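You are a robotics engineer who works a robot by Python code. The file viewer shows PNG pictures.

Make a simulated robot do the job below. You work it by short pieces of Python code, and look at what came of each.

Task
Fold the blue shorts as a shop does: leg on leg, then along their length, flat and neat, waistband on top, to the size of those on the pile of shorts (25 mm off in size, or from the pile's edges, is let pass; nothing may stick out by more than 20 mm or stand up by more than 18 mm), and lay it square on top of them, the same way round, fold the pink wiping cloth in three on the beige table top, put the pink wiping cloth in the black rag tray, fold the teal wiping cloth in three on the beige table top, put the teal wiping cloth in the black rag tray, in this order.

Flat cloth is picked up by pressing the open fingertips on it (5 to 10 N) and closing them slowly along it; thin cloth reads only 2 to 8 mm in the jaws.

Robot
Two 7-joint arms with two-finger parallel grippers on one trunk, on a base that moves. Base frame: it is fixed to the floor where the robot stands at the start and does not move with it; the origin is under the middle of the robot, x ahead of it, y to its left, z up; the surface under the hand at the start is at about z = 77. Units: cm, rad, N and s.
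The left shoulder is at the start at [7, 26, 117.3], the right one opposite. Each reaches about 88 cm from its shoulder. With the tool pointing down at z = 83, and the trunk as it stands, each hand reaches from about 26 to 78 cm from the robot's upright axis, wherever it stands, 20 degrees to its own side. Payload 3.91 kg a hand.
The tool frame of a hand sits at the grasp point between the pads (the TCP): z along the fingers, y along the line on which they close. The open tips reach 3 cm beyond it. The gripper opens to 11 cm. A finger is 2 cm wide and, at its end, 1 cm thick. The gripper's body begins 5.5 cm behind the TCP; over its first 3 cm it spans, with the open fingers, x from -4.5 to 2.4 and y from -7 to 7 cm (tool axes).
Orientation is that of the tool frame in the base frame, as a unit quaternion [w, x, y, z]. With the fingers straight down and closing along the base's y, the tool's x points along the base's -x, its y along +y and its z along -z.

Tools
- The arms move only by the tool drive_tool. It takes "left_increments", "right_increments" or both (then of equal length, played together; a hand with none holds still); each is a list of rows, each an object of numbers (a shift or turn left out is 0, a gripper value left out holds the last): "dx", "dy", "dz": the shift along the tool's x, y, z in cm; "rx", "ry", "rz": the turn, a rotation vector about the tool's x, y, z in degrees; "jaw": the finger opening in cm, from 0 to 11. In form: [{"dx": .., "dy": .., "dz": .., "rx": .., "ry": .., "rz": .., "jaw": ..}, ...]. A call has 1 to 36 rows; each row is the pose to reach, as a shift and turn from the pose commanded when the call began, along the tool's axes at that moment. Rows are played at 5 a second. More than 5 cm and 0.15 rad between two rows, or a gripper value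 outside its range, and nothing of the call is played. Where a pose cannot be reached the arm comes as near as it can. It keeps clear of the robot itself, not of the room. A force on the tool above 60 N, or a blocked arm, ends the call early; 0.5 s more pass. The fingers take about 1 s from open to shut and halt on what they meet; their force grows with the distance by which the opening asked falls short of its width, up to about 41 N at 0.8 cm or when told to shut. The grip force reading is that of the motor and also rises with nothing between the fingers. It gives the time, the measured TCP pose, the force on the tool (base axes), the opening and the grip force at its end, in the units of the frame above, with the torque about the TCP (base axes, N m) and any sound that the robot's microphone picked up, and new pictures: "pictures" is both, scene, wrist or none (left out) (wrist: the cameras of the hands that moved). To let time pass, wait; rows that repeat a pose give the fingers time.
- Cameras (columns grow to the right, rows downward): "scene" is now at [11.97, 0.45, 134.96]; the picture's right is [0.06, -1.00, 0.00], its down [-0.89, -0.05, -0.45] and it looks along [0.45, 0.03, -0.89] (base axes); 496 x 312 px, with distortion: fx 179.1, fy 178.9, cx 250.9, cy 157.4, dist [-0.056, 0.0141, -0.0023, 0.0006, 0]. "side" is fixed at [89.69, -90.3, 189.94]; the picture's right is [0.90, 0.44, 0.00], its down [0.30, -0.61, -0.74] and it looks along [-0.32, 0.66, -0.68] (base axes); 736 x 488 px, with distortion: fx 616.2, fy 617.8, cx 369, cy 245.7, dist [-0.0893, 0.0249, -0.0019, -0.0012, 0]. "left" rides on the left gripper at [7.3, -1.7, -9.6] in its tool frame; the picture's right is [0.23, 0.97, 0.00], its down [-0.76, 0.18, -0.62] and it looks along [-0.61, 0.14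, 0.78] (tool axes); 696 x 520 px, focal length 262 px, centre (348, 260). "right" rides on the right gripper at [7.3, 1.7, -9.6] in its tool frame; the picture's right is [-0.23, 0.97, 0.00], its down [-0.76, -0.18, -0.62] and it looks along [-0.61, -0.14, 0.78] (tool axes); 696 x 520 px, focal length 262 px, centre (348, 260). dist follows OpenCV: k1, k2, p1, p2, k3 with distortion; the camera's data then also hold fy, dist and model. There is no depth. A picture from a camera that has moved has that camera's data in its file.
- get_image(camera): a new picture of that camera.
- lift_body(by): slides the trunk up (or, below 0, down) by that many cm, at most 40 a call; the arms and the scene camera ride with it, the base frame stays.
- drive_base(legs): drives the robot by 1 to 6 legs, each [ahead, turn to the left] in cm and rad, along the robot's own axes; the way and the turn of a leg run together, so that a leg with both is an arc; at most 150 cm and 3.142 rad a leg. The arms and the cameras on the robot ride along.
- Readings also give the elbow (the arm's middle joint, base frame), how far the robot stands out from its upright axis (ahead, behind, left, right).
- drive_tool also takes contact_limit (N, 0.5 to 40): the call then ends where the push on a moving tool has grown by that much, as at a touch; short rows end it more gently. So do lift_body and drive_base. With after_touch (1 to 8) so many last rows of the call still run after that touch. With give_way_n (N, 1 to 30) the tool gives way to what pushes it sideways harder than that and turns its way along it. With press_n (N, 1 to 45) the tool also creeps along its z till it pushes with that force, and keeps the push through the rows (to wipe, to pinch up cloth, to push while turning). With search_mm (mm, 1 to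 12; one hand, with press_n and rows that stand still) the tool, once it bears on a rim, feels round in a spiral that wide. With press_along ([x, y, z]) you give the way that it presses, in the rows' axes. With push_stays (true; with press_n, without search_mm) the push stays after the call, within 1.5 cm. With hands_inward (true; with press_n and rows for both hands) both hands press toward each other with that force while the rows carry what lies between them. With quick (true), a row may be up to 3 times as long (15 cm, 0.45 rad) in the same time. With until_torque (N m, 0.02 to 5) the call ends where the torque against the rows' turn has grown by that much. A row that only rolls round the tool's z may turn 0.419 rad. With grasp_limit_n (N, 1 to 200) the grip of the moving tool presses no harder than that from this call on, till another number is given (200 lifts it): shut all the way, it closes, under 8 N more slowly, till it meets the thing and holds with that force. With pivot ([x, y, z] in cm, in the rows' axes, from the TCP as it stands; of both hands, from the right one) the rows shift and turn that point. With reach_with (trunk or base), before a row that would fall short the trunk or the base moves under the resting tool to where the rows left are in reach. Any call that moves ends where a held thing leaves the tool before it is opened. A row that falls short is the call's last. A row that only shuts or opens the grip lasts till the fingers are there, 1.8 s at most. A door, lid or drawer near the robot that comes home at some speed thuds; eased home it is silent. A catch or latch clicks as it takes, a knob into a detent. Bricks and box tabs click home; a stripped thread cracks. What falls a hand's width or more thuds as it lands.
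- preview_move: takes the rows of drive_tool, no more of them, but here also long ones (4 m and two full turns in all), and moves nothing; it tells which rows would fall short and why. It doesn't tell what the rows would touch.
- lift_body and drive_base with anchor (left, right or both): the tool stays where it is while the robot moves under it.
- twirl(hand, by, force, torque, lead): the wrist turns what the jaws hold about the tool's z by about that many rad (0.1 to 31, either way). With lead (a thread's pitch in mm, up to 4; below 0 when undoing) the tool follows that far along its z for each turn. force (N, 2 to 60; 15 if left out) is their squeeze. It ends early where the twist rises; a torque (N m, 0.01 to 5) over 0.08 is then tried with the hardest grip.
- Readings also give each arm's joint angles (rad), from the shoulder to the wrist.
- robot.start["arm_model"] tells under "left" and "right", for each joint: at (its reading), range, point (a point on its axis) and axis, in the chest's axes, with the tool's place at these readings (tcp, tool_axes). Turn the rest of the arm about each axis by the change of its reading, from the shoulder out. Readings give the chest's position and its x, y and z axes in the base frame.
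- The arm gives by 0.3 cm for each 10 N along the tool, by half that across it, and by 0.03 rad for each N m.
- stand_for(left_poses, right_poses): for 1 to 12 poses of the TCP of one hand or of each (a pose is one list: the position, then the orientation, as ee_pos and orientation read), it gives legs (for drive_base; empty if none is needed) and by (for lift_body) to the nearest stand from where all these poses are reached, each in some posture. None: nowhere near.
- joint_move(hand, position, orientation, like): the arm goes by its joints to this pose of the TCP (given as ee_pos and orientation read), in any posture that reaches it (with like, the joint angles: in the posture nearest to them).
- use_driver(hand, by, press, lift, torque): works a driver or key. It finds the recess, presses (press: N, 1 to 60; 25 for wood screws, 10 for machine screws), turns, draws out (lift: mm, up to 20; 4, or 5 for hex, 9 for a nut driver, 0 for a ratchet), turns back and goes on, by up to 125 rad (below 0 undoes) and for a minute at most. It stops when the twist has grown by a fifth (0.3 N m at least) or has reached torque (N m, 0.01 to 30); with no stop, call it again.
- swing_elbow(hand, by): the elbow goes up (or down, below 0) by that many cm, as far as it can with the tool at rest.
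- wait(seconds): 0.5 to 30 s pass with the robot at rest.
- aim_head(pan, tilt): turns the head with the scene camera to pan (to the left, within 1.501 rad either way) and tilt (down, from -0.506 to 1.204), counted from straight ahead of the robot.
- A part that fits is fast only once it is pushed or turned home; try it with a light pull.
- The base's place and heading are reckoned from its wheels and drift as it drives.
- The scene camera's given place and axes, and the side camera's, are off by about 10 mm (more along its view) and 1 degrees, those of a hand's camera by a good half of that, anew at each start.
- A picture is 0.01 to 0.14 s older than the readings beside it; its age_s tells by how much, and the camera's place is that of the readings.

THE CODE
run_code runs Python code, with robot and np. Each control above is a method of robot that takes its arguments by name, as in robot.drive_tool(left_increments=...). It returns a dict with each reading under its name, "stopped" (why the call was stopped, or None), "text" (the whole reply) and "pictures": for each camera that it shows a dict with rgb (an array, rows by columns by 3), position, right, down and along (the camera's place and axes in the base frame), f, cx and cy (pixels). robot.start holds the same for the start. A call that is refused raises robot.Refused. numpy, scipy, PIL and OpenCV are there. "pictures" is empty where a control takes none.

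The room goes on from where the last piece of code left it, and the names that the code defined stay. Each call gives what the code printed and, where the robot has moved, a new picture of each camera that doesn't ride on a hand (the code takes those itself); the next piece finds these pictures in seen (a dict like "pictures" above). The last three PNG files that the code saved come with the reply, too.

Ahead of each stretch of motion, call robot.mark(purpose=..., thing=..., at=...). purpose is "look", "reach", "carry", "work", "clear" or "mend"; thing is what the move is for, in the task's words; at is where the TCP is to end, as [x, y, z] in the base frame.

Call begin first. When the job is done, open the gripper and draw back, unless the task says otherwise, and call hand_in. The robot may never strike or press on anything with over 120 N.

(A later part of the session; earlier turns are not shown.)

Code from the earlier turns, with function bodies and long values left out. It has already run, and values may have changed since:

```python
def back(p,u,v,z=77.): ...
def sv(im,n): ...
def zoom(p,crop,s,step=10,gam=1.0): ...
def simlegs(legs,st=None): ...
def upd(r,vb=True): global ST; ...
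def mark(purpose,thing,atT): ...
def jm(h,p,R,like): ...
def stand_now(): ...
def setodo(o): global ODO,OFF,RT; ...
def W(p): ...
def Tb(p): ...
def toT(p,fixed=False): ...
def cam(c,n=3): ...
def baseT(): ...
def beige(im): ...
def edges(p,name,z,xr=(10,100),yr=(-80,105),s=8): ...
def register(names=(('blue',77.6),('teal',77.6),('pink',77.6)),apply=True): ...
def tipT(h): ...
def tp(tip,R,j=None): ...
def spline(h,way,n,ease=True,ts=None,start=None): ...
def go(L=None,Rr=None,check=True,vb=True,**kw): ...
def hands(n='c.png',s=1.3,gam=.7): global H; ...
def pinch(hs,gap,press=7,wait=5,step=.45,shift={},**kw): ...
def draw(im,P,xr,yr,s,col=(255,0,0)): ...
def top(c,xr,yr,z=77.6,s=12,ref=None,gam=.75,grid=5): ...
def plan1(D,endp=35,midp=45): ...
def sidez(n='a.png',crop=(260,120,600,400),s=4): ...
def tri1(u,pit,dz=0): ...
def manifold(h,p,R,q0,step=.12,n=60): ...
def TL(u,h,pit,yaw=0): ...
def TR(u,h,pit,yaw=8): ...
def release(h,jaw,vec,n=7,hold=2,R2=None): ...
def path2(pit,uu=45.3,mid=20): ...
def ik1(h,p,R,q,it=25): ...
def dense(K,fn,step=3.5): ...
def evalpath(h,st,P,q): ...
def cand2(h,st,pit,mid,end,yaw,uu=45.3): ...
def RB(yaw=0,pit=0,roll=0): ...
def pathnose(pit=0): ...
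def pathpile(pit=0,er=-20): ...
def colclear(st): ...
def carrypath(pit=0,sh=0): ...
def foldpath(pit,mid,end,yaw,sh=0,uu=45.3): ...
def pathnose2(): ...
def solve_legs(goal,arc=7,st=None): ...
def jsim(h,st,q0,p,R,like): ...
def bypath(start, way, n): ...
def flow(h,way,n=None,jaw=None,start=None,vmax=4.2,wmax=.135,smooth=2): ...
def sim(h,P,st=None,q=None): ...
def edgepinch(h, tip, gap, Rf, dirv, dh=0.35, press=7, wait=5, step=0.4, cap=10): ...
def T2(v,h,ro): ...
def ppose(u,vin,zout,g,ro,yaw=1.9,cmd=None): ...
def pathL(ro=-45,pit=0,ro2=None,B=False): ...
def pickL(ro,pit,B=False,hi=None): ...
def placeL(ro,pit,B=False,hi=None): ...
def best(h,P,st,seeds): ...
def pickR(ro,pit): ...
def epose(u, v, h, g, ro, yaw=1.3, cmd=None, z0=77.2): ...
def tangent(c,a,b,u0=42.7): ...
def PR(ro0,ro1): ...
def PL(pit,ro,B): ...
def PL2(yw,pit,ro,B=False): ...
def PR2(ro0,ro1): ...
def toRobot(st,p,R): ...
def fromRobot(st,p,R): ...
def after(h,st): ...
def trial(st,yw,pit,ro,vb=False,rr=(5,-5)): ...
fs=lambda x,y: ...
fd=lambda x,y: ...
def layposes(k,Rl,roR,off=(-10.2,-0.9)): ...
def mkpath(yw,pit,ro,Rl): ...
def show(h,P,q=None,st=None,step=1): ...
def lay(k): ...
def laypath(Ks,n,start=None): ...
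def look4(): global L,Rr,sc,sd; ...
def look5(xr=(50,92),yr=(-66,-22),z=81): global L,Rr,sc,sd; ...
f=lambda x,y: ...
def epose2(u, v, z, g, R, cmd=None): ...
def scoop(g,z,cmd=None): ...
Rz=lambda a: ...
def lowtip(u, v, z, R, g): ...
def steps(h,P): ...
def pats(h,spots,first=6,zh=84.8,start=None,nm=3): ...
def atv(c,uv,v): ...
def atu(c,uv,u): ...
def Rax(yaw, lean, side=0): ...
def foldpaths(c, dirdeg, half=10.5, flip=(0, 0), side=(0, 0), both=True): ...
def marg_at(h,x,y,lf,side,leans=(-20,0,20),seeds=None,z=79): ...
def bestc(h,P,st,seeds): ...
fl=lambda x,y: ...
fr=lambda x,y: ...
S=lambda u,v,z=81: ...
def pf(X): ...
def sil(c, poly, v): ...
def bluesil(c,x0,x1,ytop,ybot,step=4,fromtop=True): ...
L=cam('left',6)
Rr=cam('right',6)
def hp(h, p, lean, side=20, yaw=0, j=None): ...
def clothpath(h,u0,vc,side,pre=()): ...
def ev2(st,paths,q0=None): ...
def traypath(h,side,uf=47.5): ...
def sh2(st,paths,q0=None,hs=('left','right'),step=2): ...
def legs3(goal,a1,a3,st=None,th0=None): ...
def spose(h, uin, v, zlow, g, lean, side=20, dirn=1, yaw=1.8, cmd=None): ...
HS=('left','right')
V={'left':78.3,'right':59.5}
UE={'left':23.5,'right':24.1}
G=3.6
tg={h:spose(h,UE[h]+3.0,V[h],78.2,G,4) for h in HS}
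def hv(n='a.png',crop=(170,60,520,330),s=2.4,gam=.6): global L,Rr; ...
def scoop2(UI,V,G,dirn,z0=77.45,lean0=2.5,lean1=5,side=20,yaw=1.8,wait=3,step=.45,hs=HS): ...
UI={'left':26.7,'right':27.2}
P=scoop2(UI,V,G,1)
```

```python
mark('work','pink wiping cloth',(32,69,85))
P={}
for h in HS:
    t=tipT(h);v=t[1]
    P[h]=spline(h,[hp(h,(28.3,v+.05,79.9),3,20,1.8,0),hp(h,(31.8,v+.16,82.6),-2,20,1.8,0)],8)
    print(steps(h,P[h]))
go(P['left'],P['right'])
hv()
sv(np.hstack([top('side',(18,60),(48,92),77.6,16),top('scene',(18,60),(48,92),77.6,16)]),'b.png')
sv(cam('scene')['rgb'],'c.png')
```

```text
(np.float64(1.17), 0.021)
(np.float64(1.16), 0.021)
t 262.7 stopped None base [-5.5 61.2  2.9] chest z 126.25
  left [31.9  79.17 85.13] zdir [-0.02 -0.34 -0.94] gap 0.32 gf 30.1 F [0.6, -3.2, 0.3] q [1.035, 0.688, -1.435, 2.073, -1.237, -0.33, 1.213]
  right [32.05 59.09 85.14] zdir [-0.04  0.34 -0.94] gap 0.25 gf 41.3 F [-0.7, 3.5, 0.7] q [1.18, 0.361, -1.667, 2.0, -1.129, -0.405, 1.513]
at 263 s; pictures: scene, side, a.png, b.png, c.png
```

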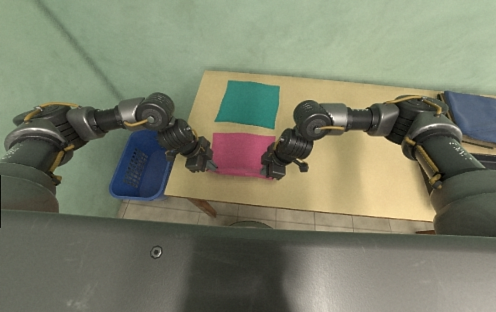

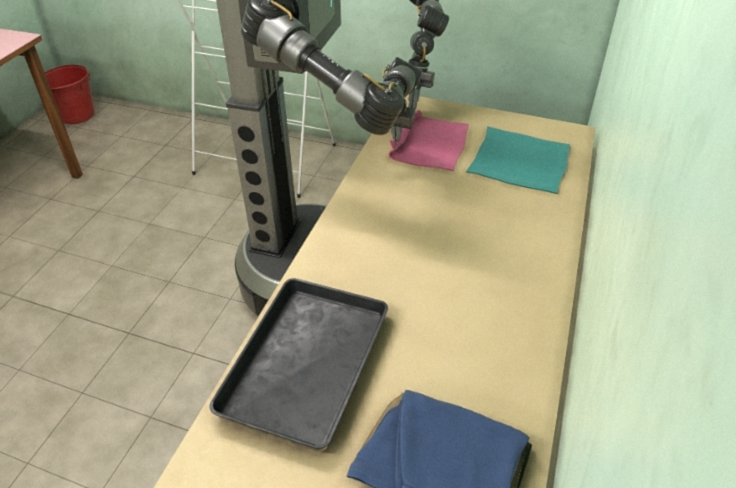

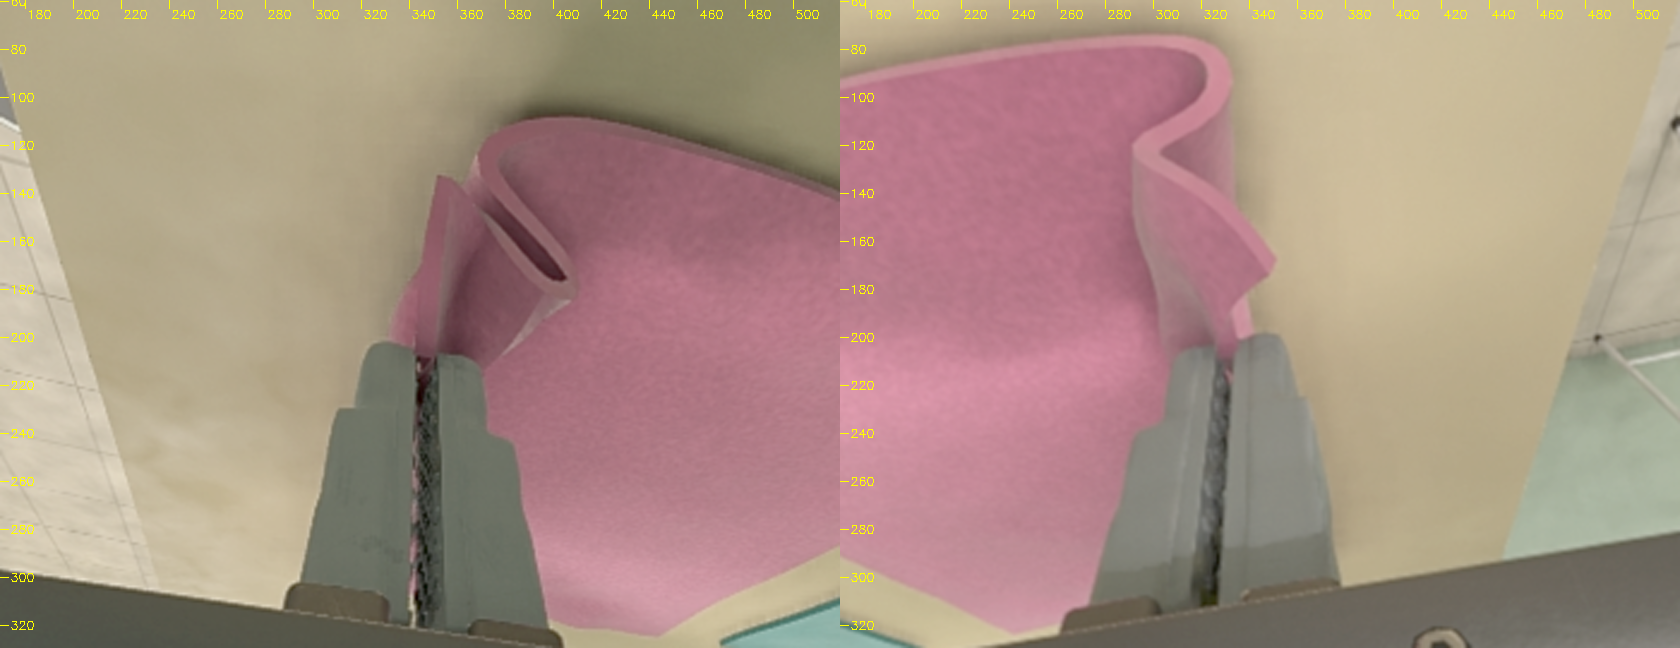

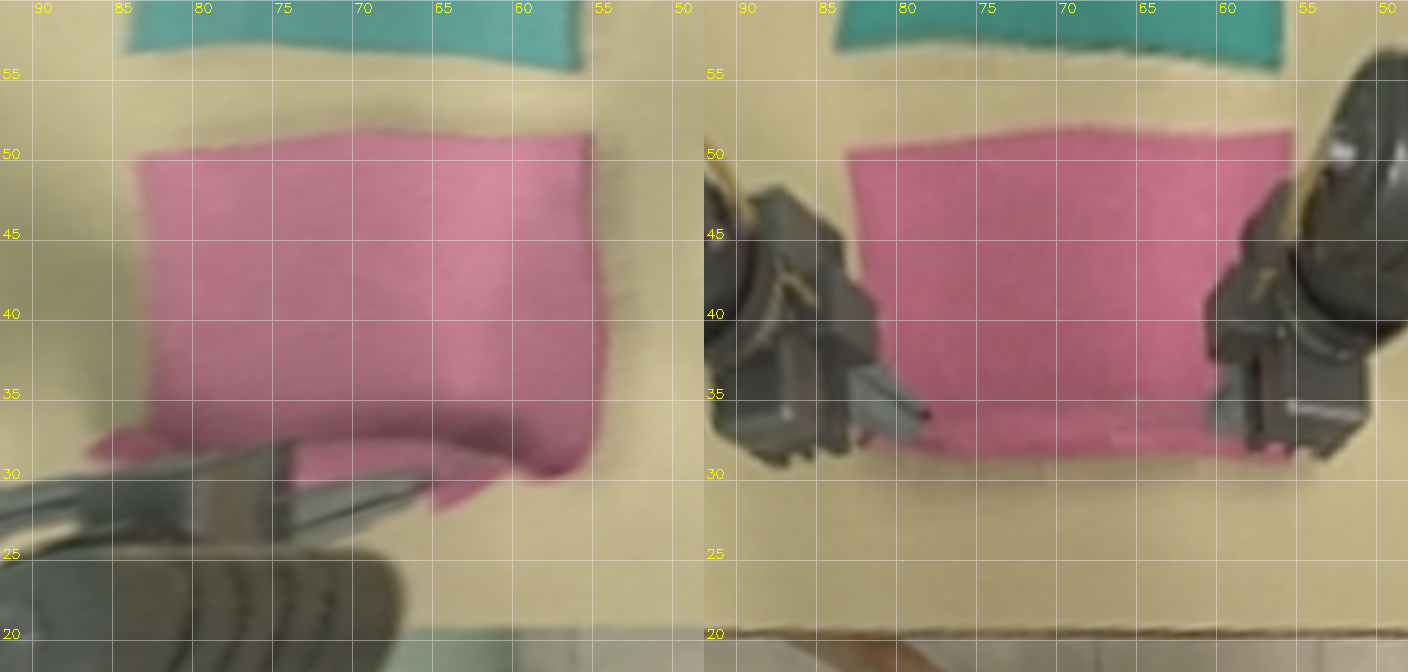

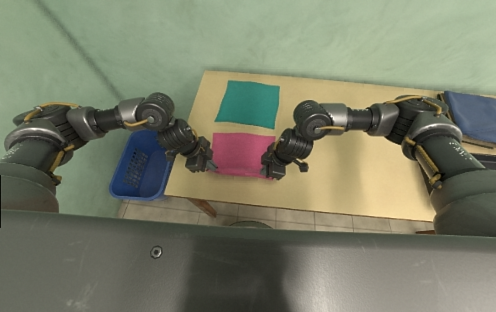

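```python
for le in(-10,-15,-20,-25,-30):
  for side in (20,28):
    print(le,side)
    for h in HS:
        v=tipT(h)[1]
        Pp=spline(h,[hp(h,(36,v+.13,82.0),le*.55,(20+side)/2,1.8,0),hp(h,(39.5,v+.24,79.2),le,side,1.8,0)],9)
        sim(h,Pp)
L=cam('left');Rr=cam('right')
sv(np.hstack([L['rgb'],Rr['rgb']]),'a.png')
```

```text
-10 20
left rows 9 margin 0.22 jump 0.07 end [ 1.08  0.55 -1.45  1.58 -1.24 -0.06  0.94]
right rows 9 margin 0.34 jump 0.07 end [ 1.19  0.31 -1.65  1.55 -1.08 -0.08  1.21]
-10 28
left rows 9 margin 0.24 jump 0.07 end [ 1.03  0.62 -1.4   1.58 -1.14  0.02  0.85]
right rows 9 margin 0.35 jump 0.06 end [ 1.13  0.4  -1.61  1.59 -0.97 -0.05  1.13]
-15 20
left rows 9 margin 0.18 jump 0.09 end [ 1.11  0.51 -1.46  1.48 -1.29  0.03  0.91]
right rows 9 margin 0.34 jump 0.08 end [ 1.2   0.28 -1.66  1.46 -1.11  0.04  1.19]
-15 28
left rows 9 margin 0.24 jump 0.08 end [ 1.05  0.58 -1.42  1.48 -1.2   0.11  0.85]
right rows 9 margin 0.35 jump 0.07 end [ 1.14  0.37 -1.61  1.5  -1.01  0.06  1.13]
-20 20
left rows 9 margin 0.13 jump 0.1 end [ 1.13  0.47 -1.49  1.36 -1.33  0.13  0.88]
right rows 9 margin 0.32 jump 0.09 end [ 1.2   0.25 -1.67  1.36 -1.15  0.15  1.15]
-20 28
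left rows 9 margin 0.22 jump 0.1 end [ 1.08  0.54 -1.44  1.38 -1.25  0.2   0.83]
right rows 9 margin 0.35 jump 0.09 end [ 1.15  0.34 -1.62  1.41 -1.05  0.17  1.12]
-25 20
left rows 9 margin 0.08 jump 0.13 end [ 1.15  0.41 -1.52  1.23 -1.38  0.23  0.83]
right rows 9 margin 0.28 jump 0.11 end [ 1.21  0.21 -1.69  1.24 -1.18  0.27  1.11]
-25 28
left rows 9 margin 0.16 jump 0.12 end [ 1.1   0.48 -1.47  1.25 -1.3   0.29  0.79]
right rows 9 margin 0.35 jump 0.1 end [ 1.16  0.3  -1.63  1.31 -1.09  0.28  1.1 ]
-30 20
left rows 9 margin 0.03 jump 0.15 end [ 1.17  0.35 -1.57  1.08 -1.43  0.33  0.75]
right rows 9 margin 0.24 jump 0.14 end [ 1.22  0.15 -1.72  1.1  -1.22  0.4   1.05]
-30 28
left rows 9 margin 0.1 jump 0.14 end [ 1.13  0.42 -1.52  1.11 -1.36  0.4   0.74]
right rows 9 margin 0.34 jump 0.12 end [ 1.17  0.25 -1.66  1.19 -1.13  0.4   1.06]
at 263 s; pictures: a.png
```

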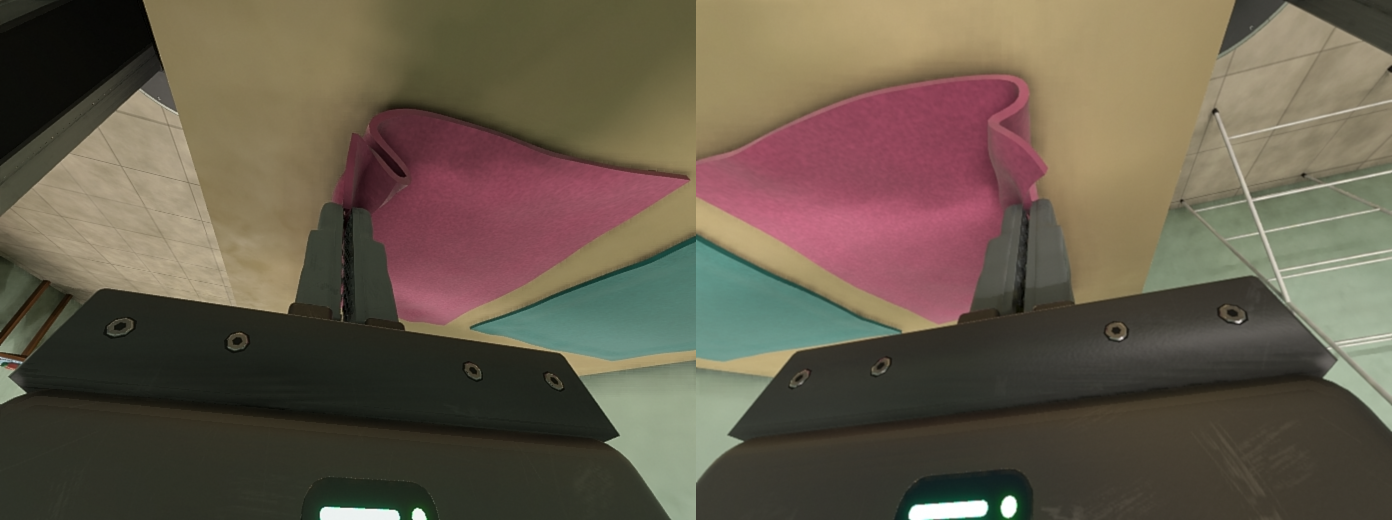

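```python
mark('work','pink wiping cloth',(41,69,82))
P={}
for h,sg in(('left',1),('right',-1)):
    v=tipT(h)[1]
    P[h]=spline(h,[hp(h,(36.3,v+.13-.05*sg,82.2),-14,22,1.8,0),hp(h,(39.7,v+.24-.1*sg,79.9),-25,24,1.8,0)],9)
    print(steps(h,P[h]))
go(P['left'],P['right'])
hv(crop=(170,60,520,330))
sv(np.hstack([top('side',(18,60),(48,92),77.9,16),top('scene',(18,60),(48,92),77.9,16)]),'b.png')
sv(zoom(cam('side'),(370,90,500,190),9,20,.7),'c.png')
```

```text
(np.float64(1.28), 0.058)
(np.float64(1.26), 0.058)
t 265.0 stopped None base [-5.5 61.2  2.9] chest z 126.18
  left [40.89 79.58 82.42] zdir [-0.38 -0.41 -0.83] gap 0.29 gf 41.0 F [0.4, -2.4, 0.0] q [1.204, 0.454, -1.632, 1.283, -1.251, 0.342, 0.873]
  right [41.   59.06 82.39] zdir [-0.4   0.39 -0.83] gap 0.25 gf 40.7 F [-0.2, 1.7, 0.7] q [1.199, 0.257, -1.648, 1.278, -1.152, 0.283, 1.108]
at 265 s; pictures: scene, side, a.png, b.png, c.png
```

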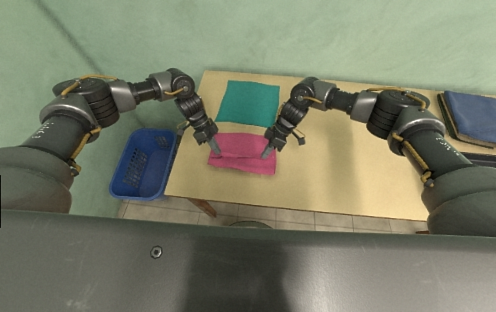

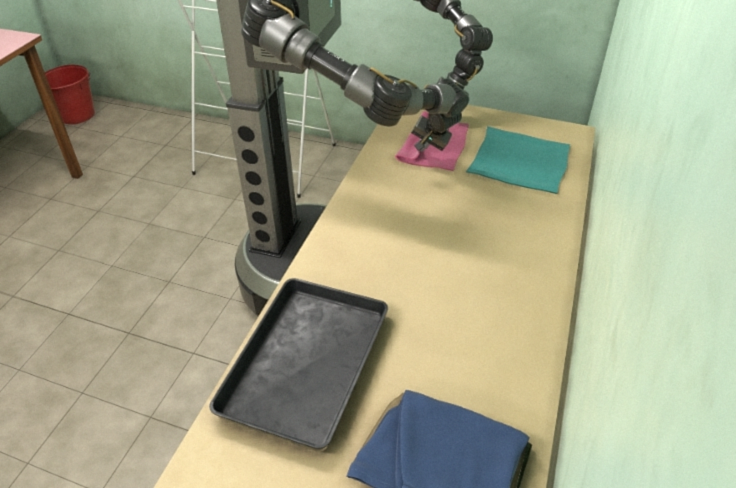

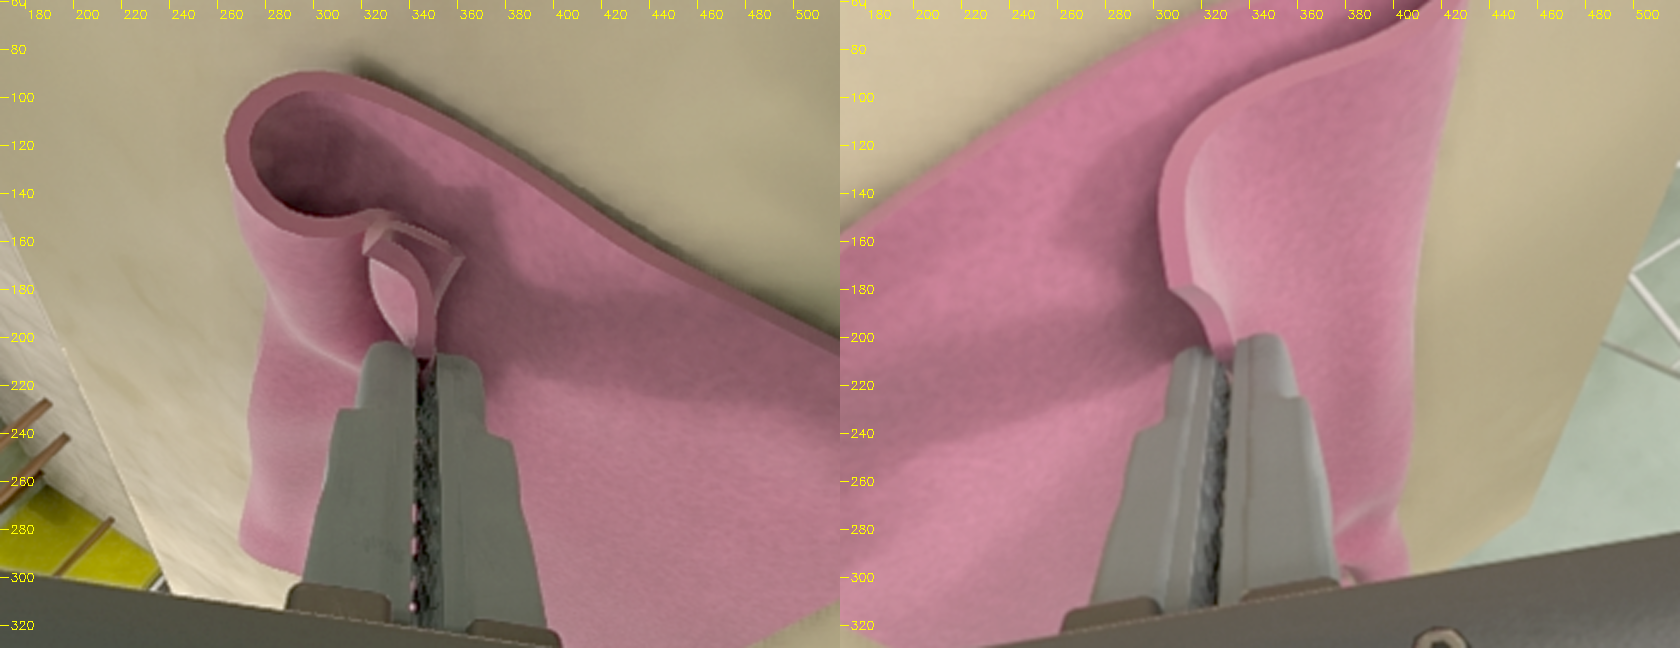

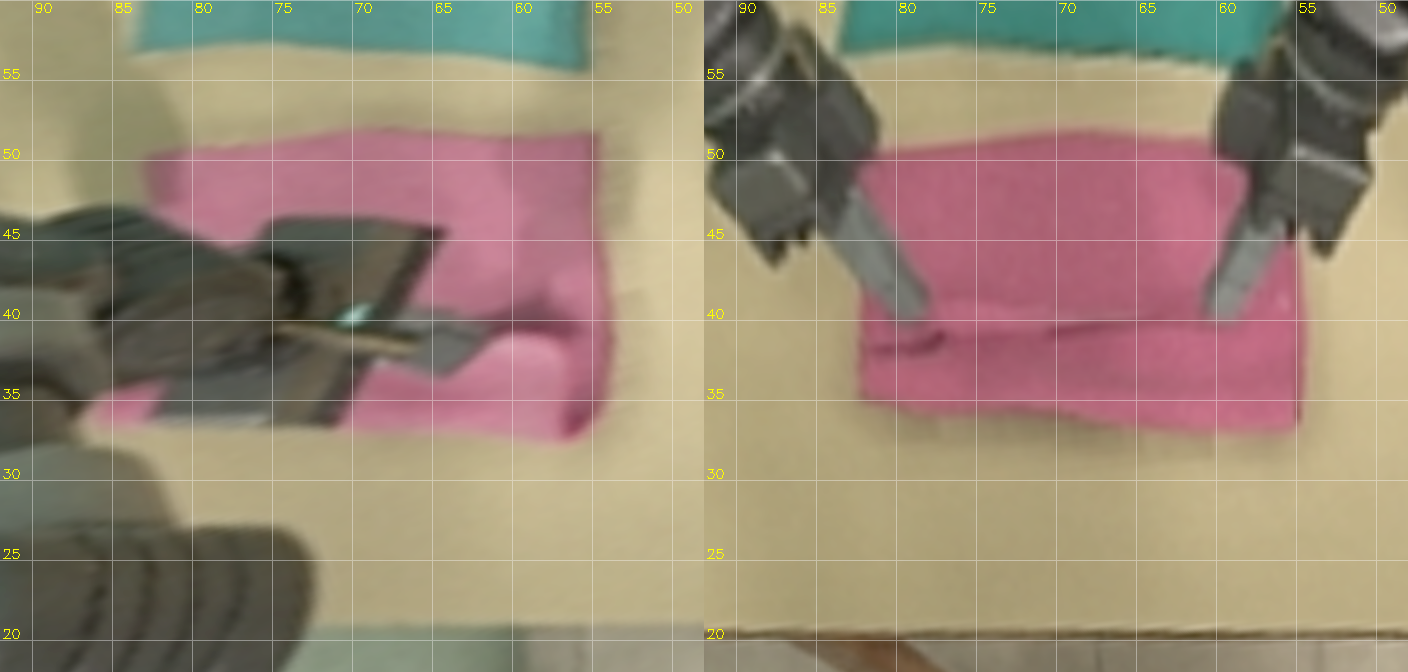

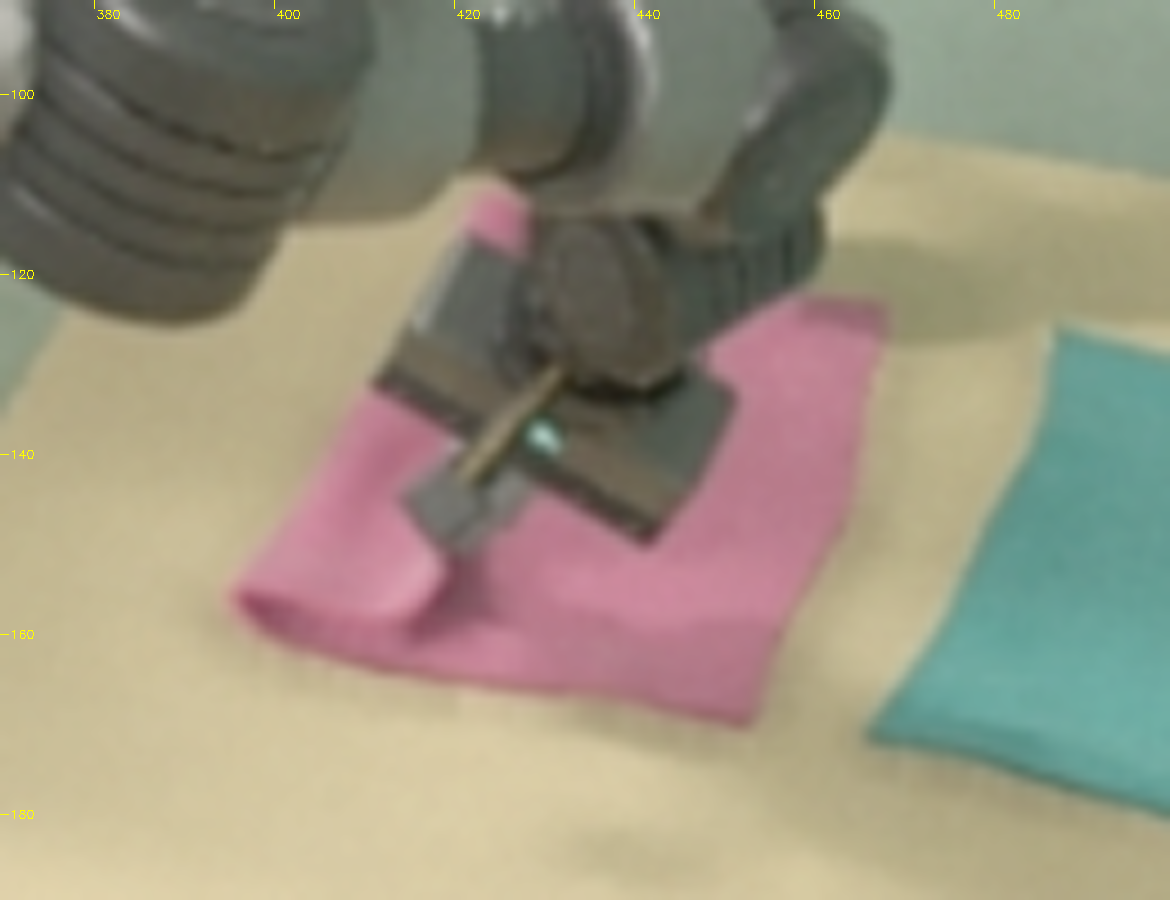

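```python
L=cam('left',8);Rr=cam('right',8)
sv(zoom(L,(250,80,400,230),8,10,.6),'a.png')
sv(np.hstack([L['rgb'],Rr['rgb']]),'b.png')
sv(zoom(cam('scene',10),(195,120,290,185),13,10,.7),'c.png')
for px in[(263,120),(300,88),(363,168),(322,160),(345,205),(325,150),(510,200)]:
    print(px,atv(L,px,82.4) ,back(L,px,77.6))
```

```text
Traceback (most recent call last):
  File "code144", line 6, in <module>
    print(px,atv(L,px,82.4) ,back(L,px,77.6))
                             ~~~~^^^^^^^^^^^
  File "code2", line 21, in back
    d=ray(p,u,v);o=np.array(p['position']);return o+d*(z-o[2])/d[2]
  File "code2", line 17, in ray
    x=(u-p['cx'])/p['f'];y=(v-p['cy'])/p['f']
       ~^~~~~~~~
TypeError: unsupported operand type(s) for -: 'tuple' and 'float'
at 265 s; pictures: a.png, b.png, c.png
```

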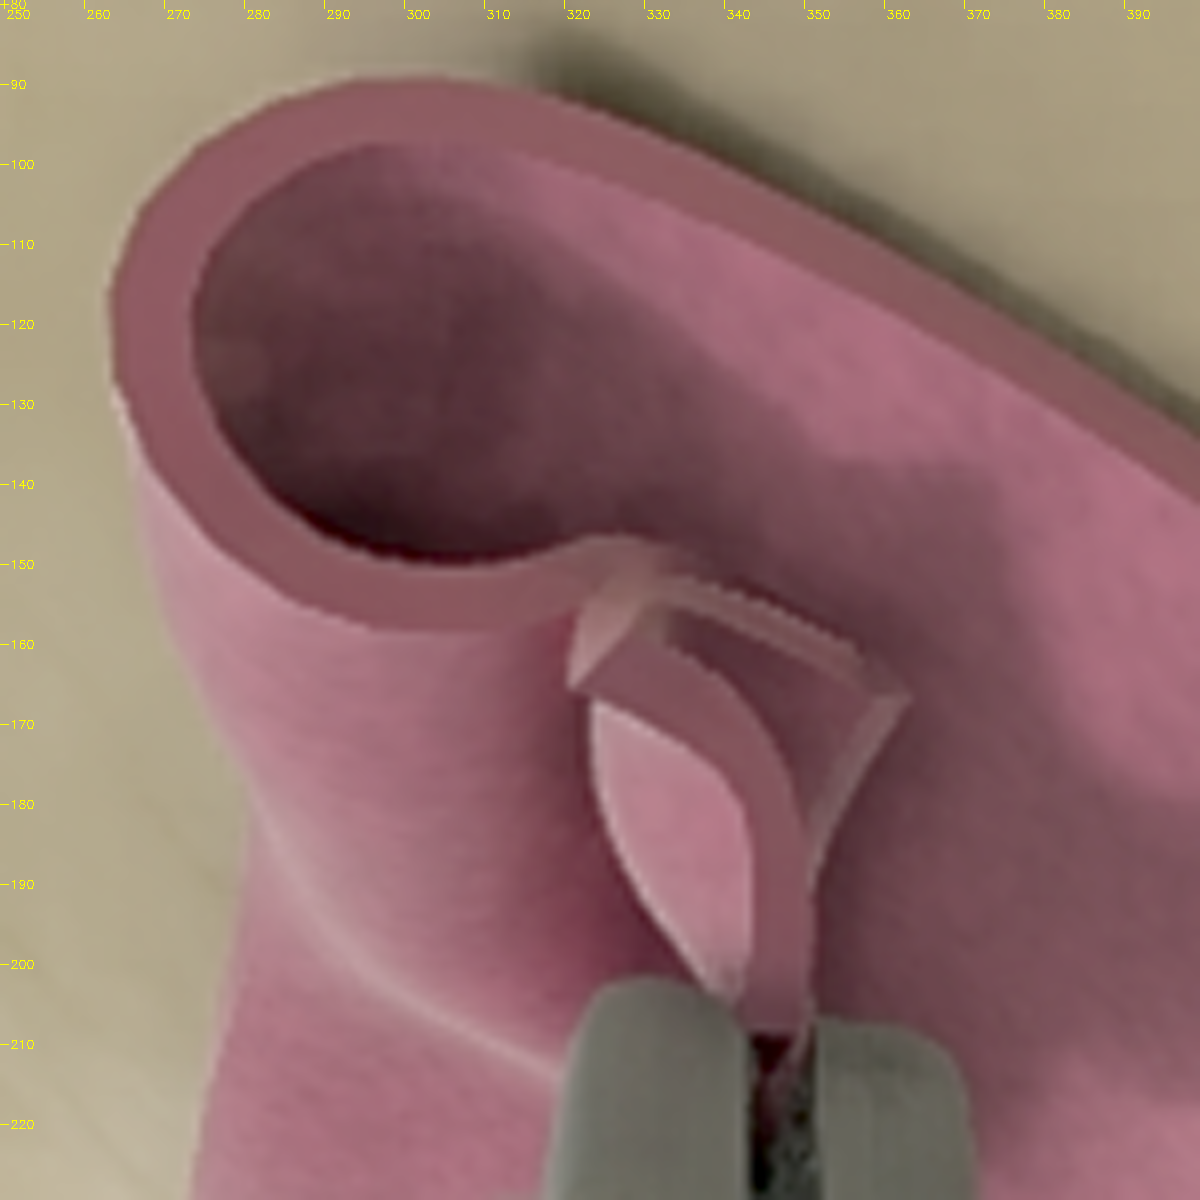

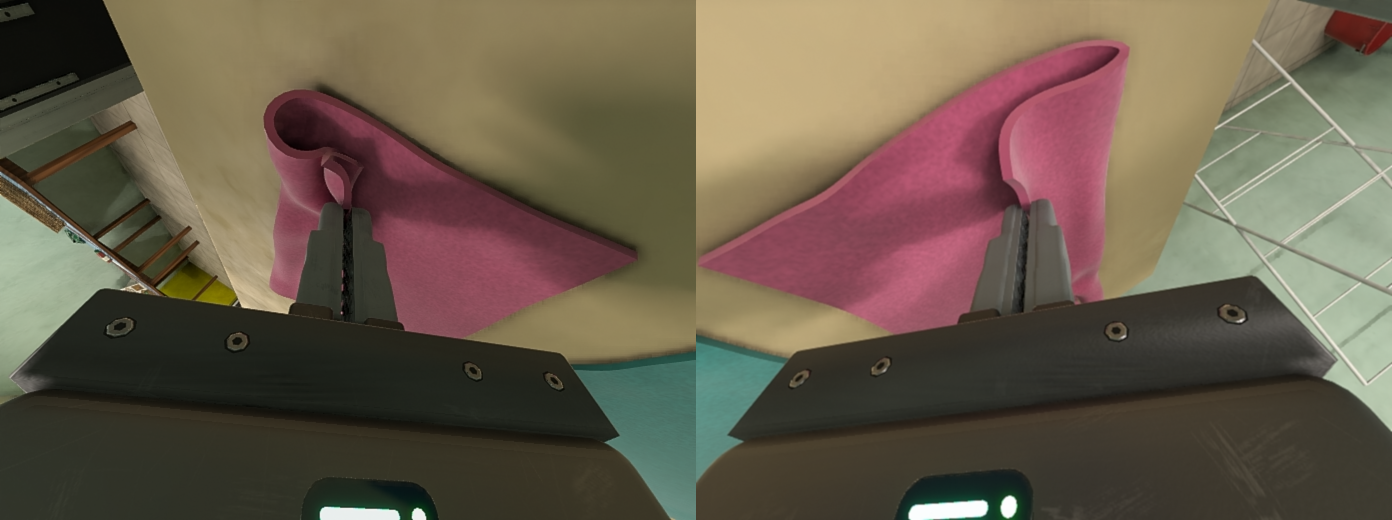

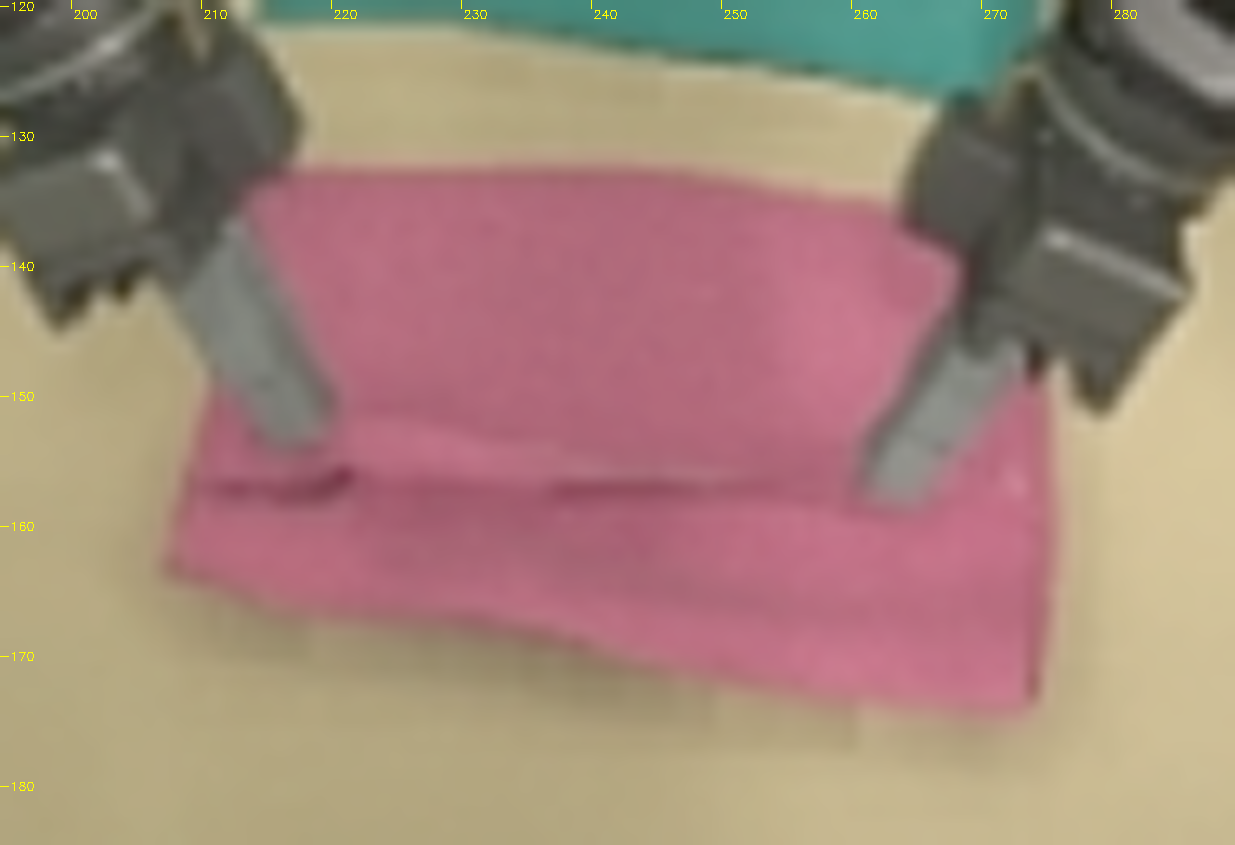

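```python
for px in[(636,257),(510,200),(400,135),(330,92),(300,88),(263,120),(280,152),(303,158),(325,150),(363,168),(322,160),(345,205)]:
    print(px,atv(L,px,82.2) ,back(L,*px,77.25))
print()
for px in[(2,263),(130,195),(250,105),(350,55),(400,41),(432,47),(380,82),(330,100),(305,135),(306,180),(330,205)]:
    print(px,atv(Rr,px,55.) ,back(Rr,*px,77.25))
sv(np.hstack([top(L,(25,58),(60,90),77.5,20),top(Rr,(25,58),(48,78),77.5,20)]),'a.png')
```

```text
(636, 257) [52.9 82.2 75.1] [51.09 83.47 77.25]
(510, 200) [46.2 82.2 76.4] [45.89 82.75 77.25]
(400, 135) [40.2 82.2 76.6] [40.26 82.66 77.25]
(330, 92) [36.1 82.2 76.5] [36.49 82.68 77.25]
(300, 88) [35.  82.2 77.5] [34.89 82.05 77.25]
(263, 120) [35.3 82.2 80.4] [32.52 78.97 77.25]
(280, 152) [36.8 82.2 81.4] [33.72 77.39 77.25]
(303, 158) [37.7 82.2 81. ] [35.43 78.04 77.25]
(325, 150) [38.1 82.2 80. ] [36.78 79.54 77.25]
(363, 168) [39.8 82.2 79.7] [39.19 79.89 77.25]
(322, 160) [38.3 82.2 80.6] [36.71 78.76 77.25]
(345, 205) [40.2 82.2 81.9] [38.93 76.38 77.25]

(2, 263) [51.4 55.  78.1] [52.09 55.45 77.25]
(130, 195) [46.4 55.  78.1] [46.79 55.51 77.25]
(250, 105) [40.7 55.  76.5] [40.74 54.65 77.25]
(350, 55) [35.8 55.  76.8] [36.   54.77 77.25]
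(400, 41) [33.8 55.  77.7] [33.45 55.23 77.25]
(432, 47) [33.3 55.  79.2] [31.57 56.19 77.25]
(380, 82) [36.  55.  79.5] [34.64 56.46 77.25]
(330, 100) [38. 55. 79.] [37.36 56.05 77.25]
(305, 135) [39.7 55.  80.1] [39.05 56.98 77.25]
(306, 180) [40.7 55.  82.1] [39.91 59.42 77.25]
(330, 205) [40.5 55.  83.5] [39.13 62.25 77.25]
at 265 s; pictures: a.png
```

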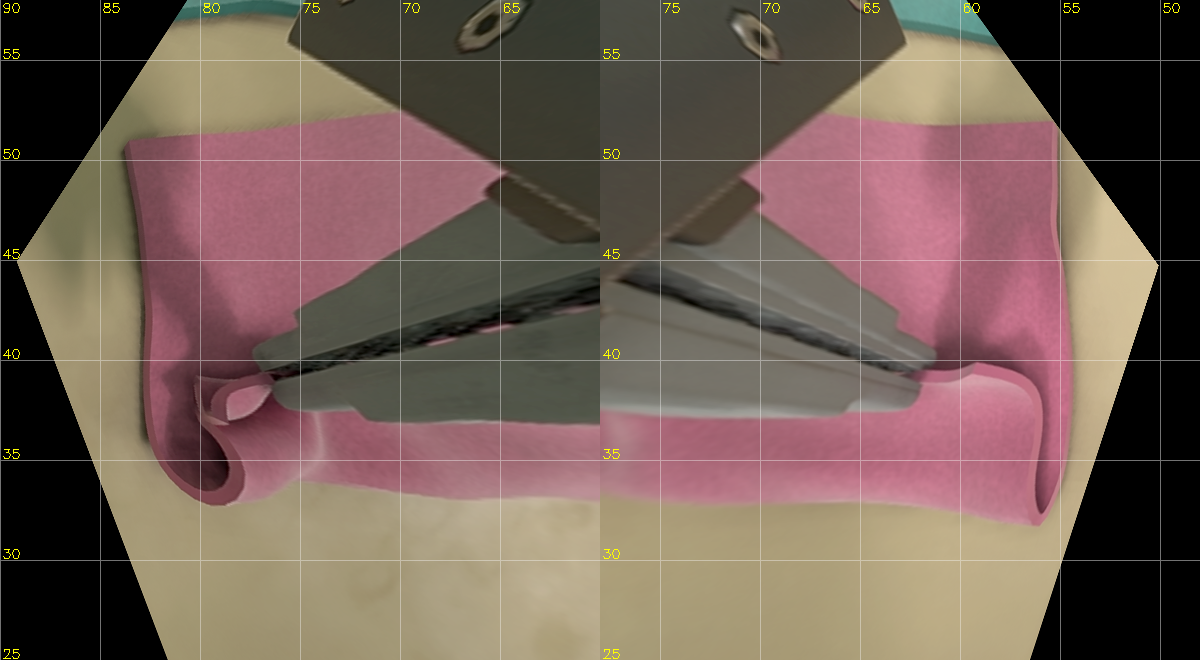

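```python
mark('work','pink wiping cloth',(40,69,81.5))
UE={'left':38.5,'right':40.3};VV={h:tipT(h)[1] for h in HS}
P={}
for h,sg in(('left',1),('right',-1)):
    P[h]=spline(h,[hp(h,(UE[h],VV[h]-.1*sg,78.9),-25,24,1.8,0)],4)
go(P['left'],P['right'])
hv()
sv(np.hstack([top(L,(25,58),(60,90),77.5,20),top(Rr,(25,58),(48,78),77.5,20)]),'b.png')
```

```text
t 266.0 stopped None base [-5.5 61.2  2.9] chest z 126.18
  left [39.74 79.54 81.41] zdir [-0.37 -0.42 -0.83] gap 0.29 gf 41.0 F [1.7, -1.1, 2.8] q [1.176, 0.469, -1.625, 1.319, -1.232, 0.311, 0.887]
  right [41.47 59.18 81.42] zdir [-0.4   0.39 -0.83] gap 0.25 gf 41.5 F [0.0, 1.5, 1.6] q [1.192, 0.237, -1.663, 1.222, -1.143, 0.297, 1.073]
at 266 s; pictures: scene, side, a.png, b.png
```

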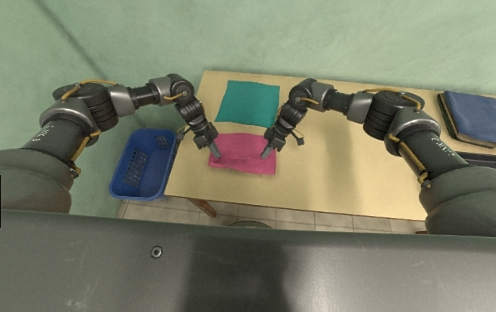

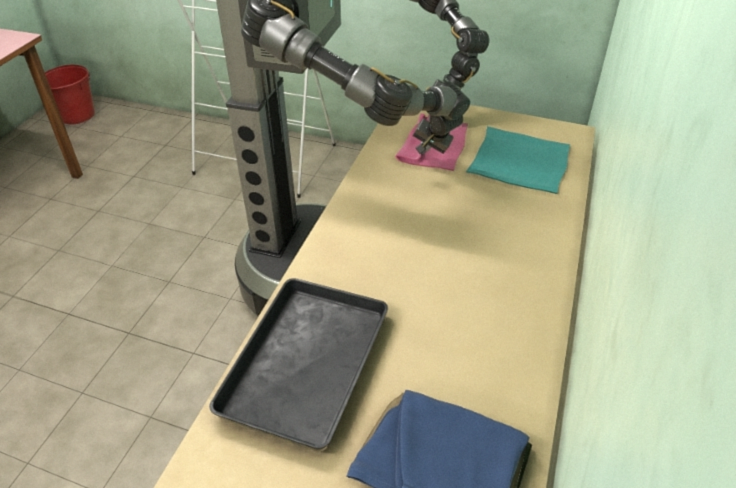

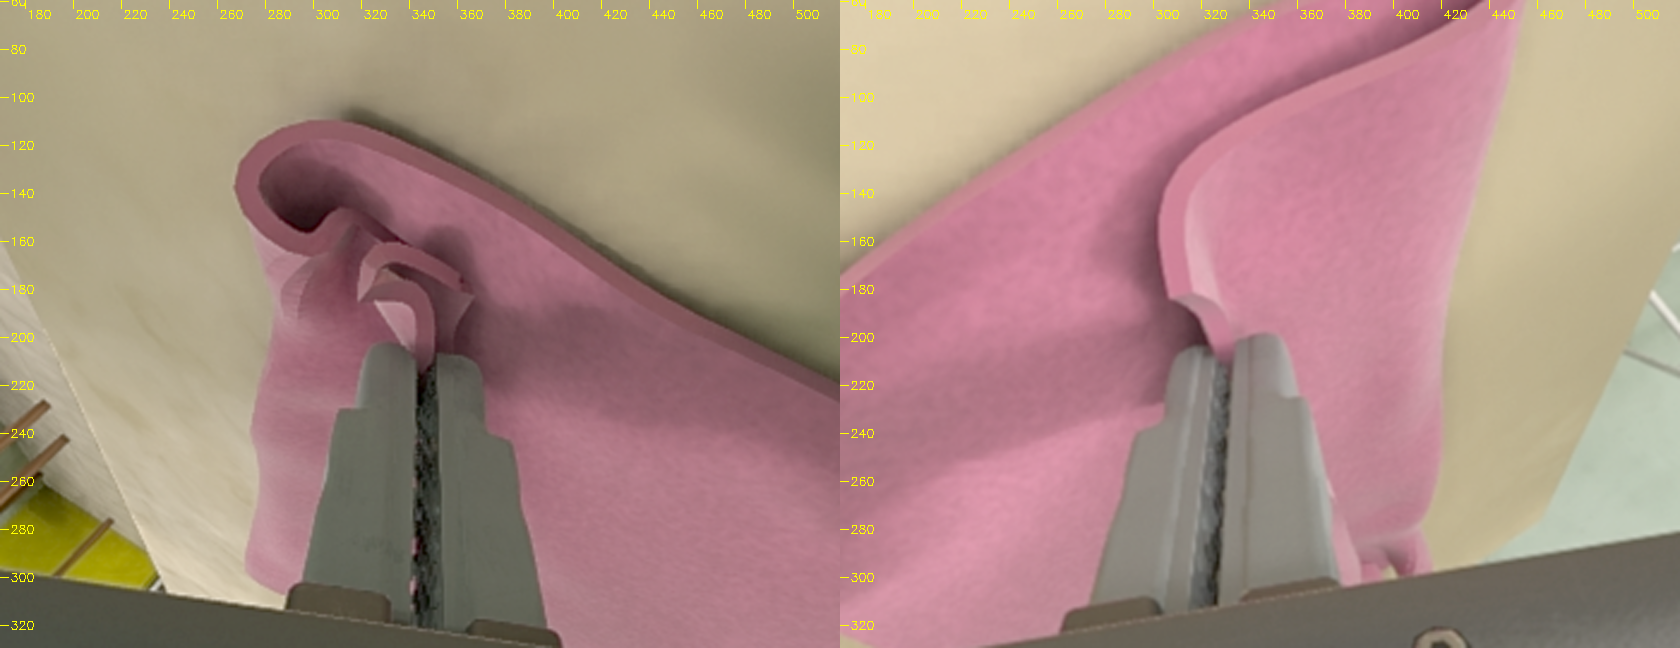

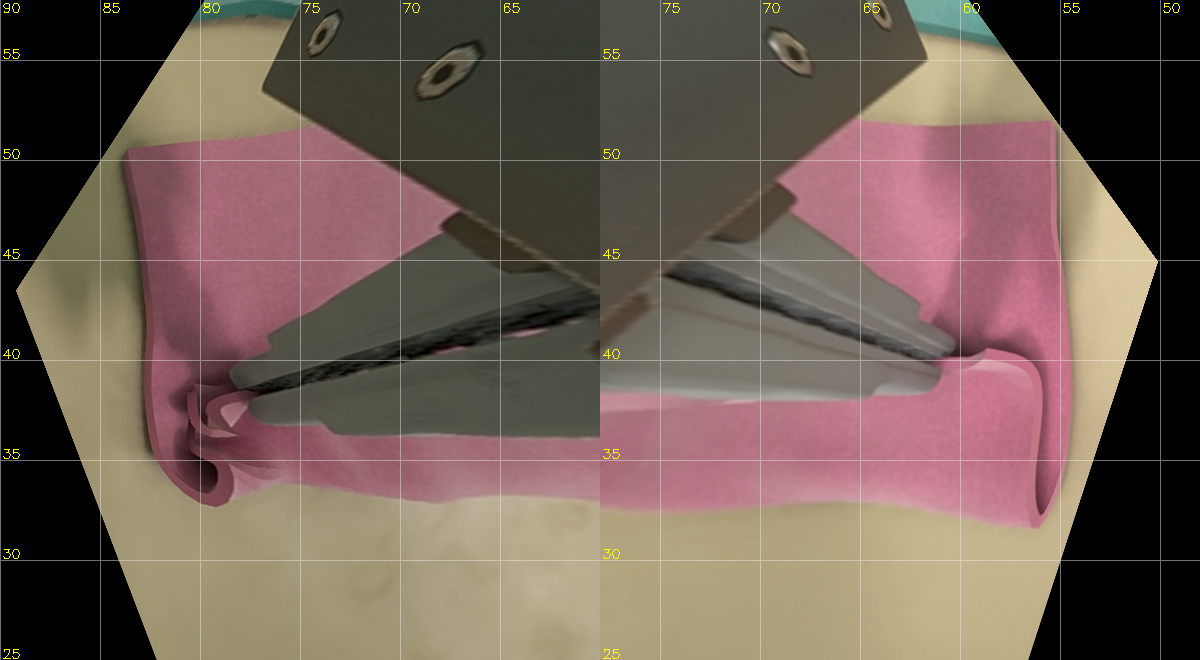

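```python
mark('clear','pink wiping cloth',(42,69,84))
P={}
for h in HS:
    t=tipT(h)
    P[h]=[hp(h,t+[.1,0,.15],-24,24,1.8,1.6),hp(h,t+[.3,0,.45],-22,24,1.8,2.6)]+spline(h,[hp(h,t+[1.8,0,3.2],-12,22,1.8,3.6)],5,start=hp(h,t+[.3,0,.45],-22,24,1.8,2.6))
go(P['left'],P['right'])
hv()
sv(np.hstack([top(L,(25,58),(60,90),77.5,20),top(Rr,(25,58),(48,78),77.5,20)]),'b.png')
sv(zoom(cam('scene',10),(195,120,290,185),13,10,.7),'c.png')
```

```text
t 267.8 stopped None base [-5.5 61.2  2.9] chest z 126.27
  left [40.76 79.53 84.77] zdir [-0.18 -0.39 -0.9 ] gap 3.63 gf 0.0 F [0.1, -0.2, 0.0] q [1.204, 0.571, -1.562, 1.592, -1.171, 0.08, 0.993]
  right [42.68 59.25 84.78] zdir [-0.21  0.37 -0.91] gap 3.57 gf 0.1 F [-0.2, 0.1, 0.4] q [1.253, 0.307, -1.644, 1.477, -1.096, 0.058, 1.18]
at 268 s; pictures: scene, side, a.png, b.png, c.png
```

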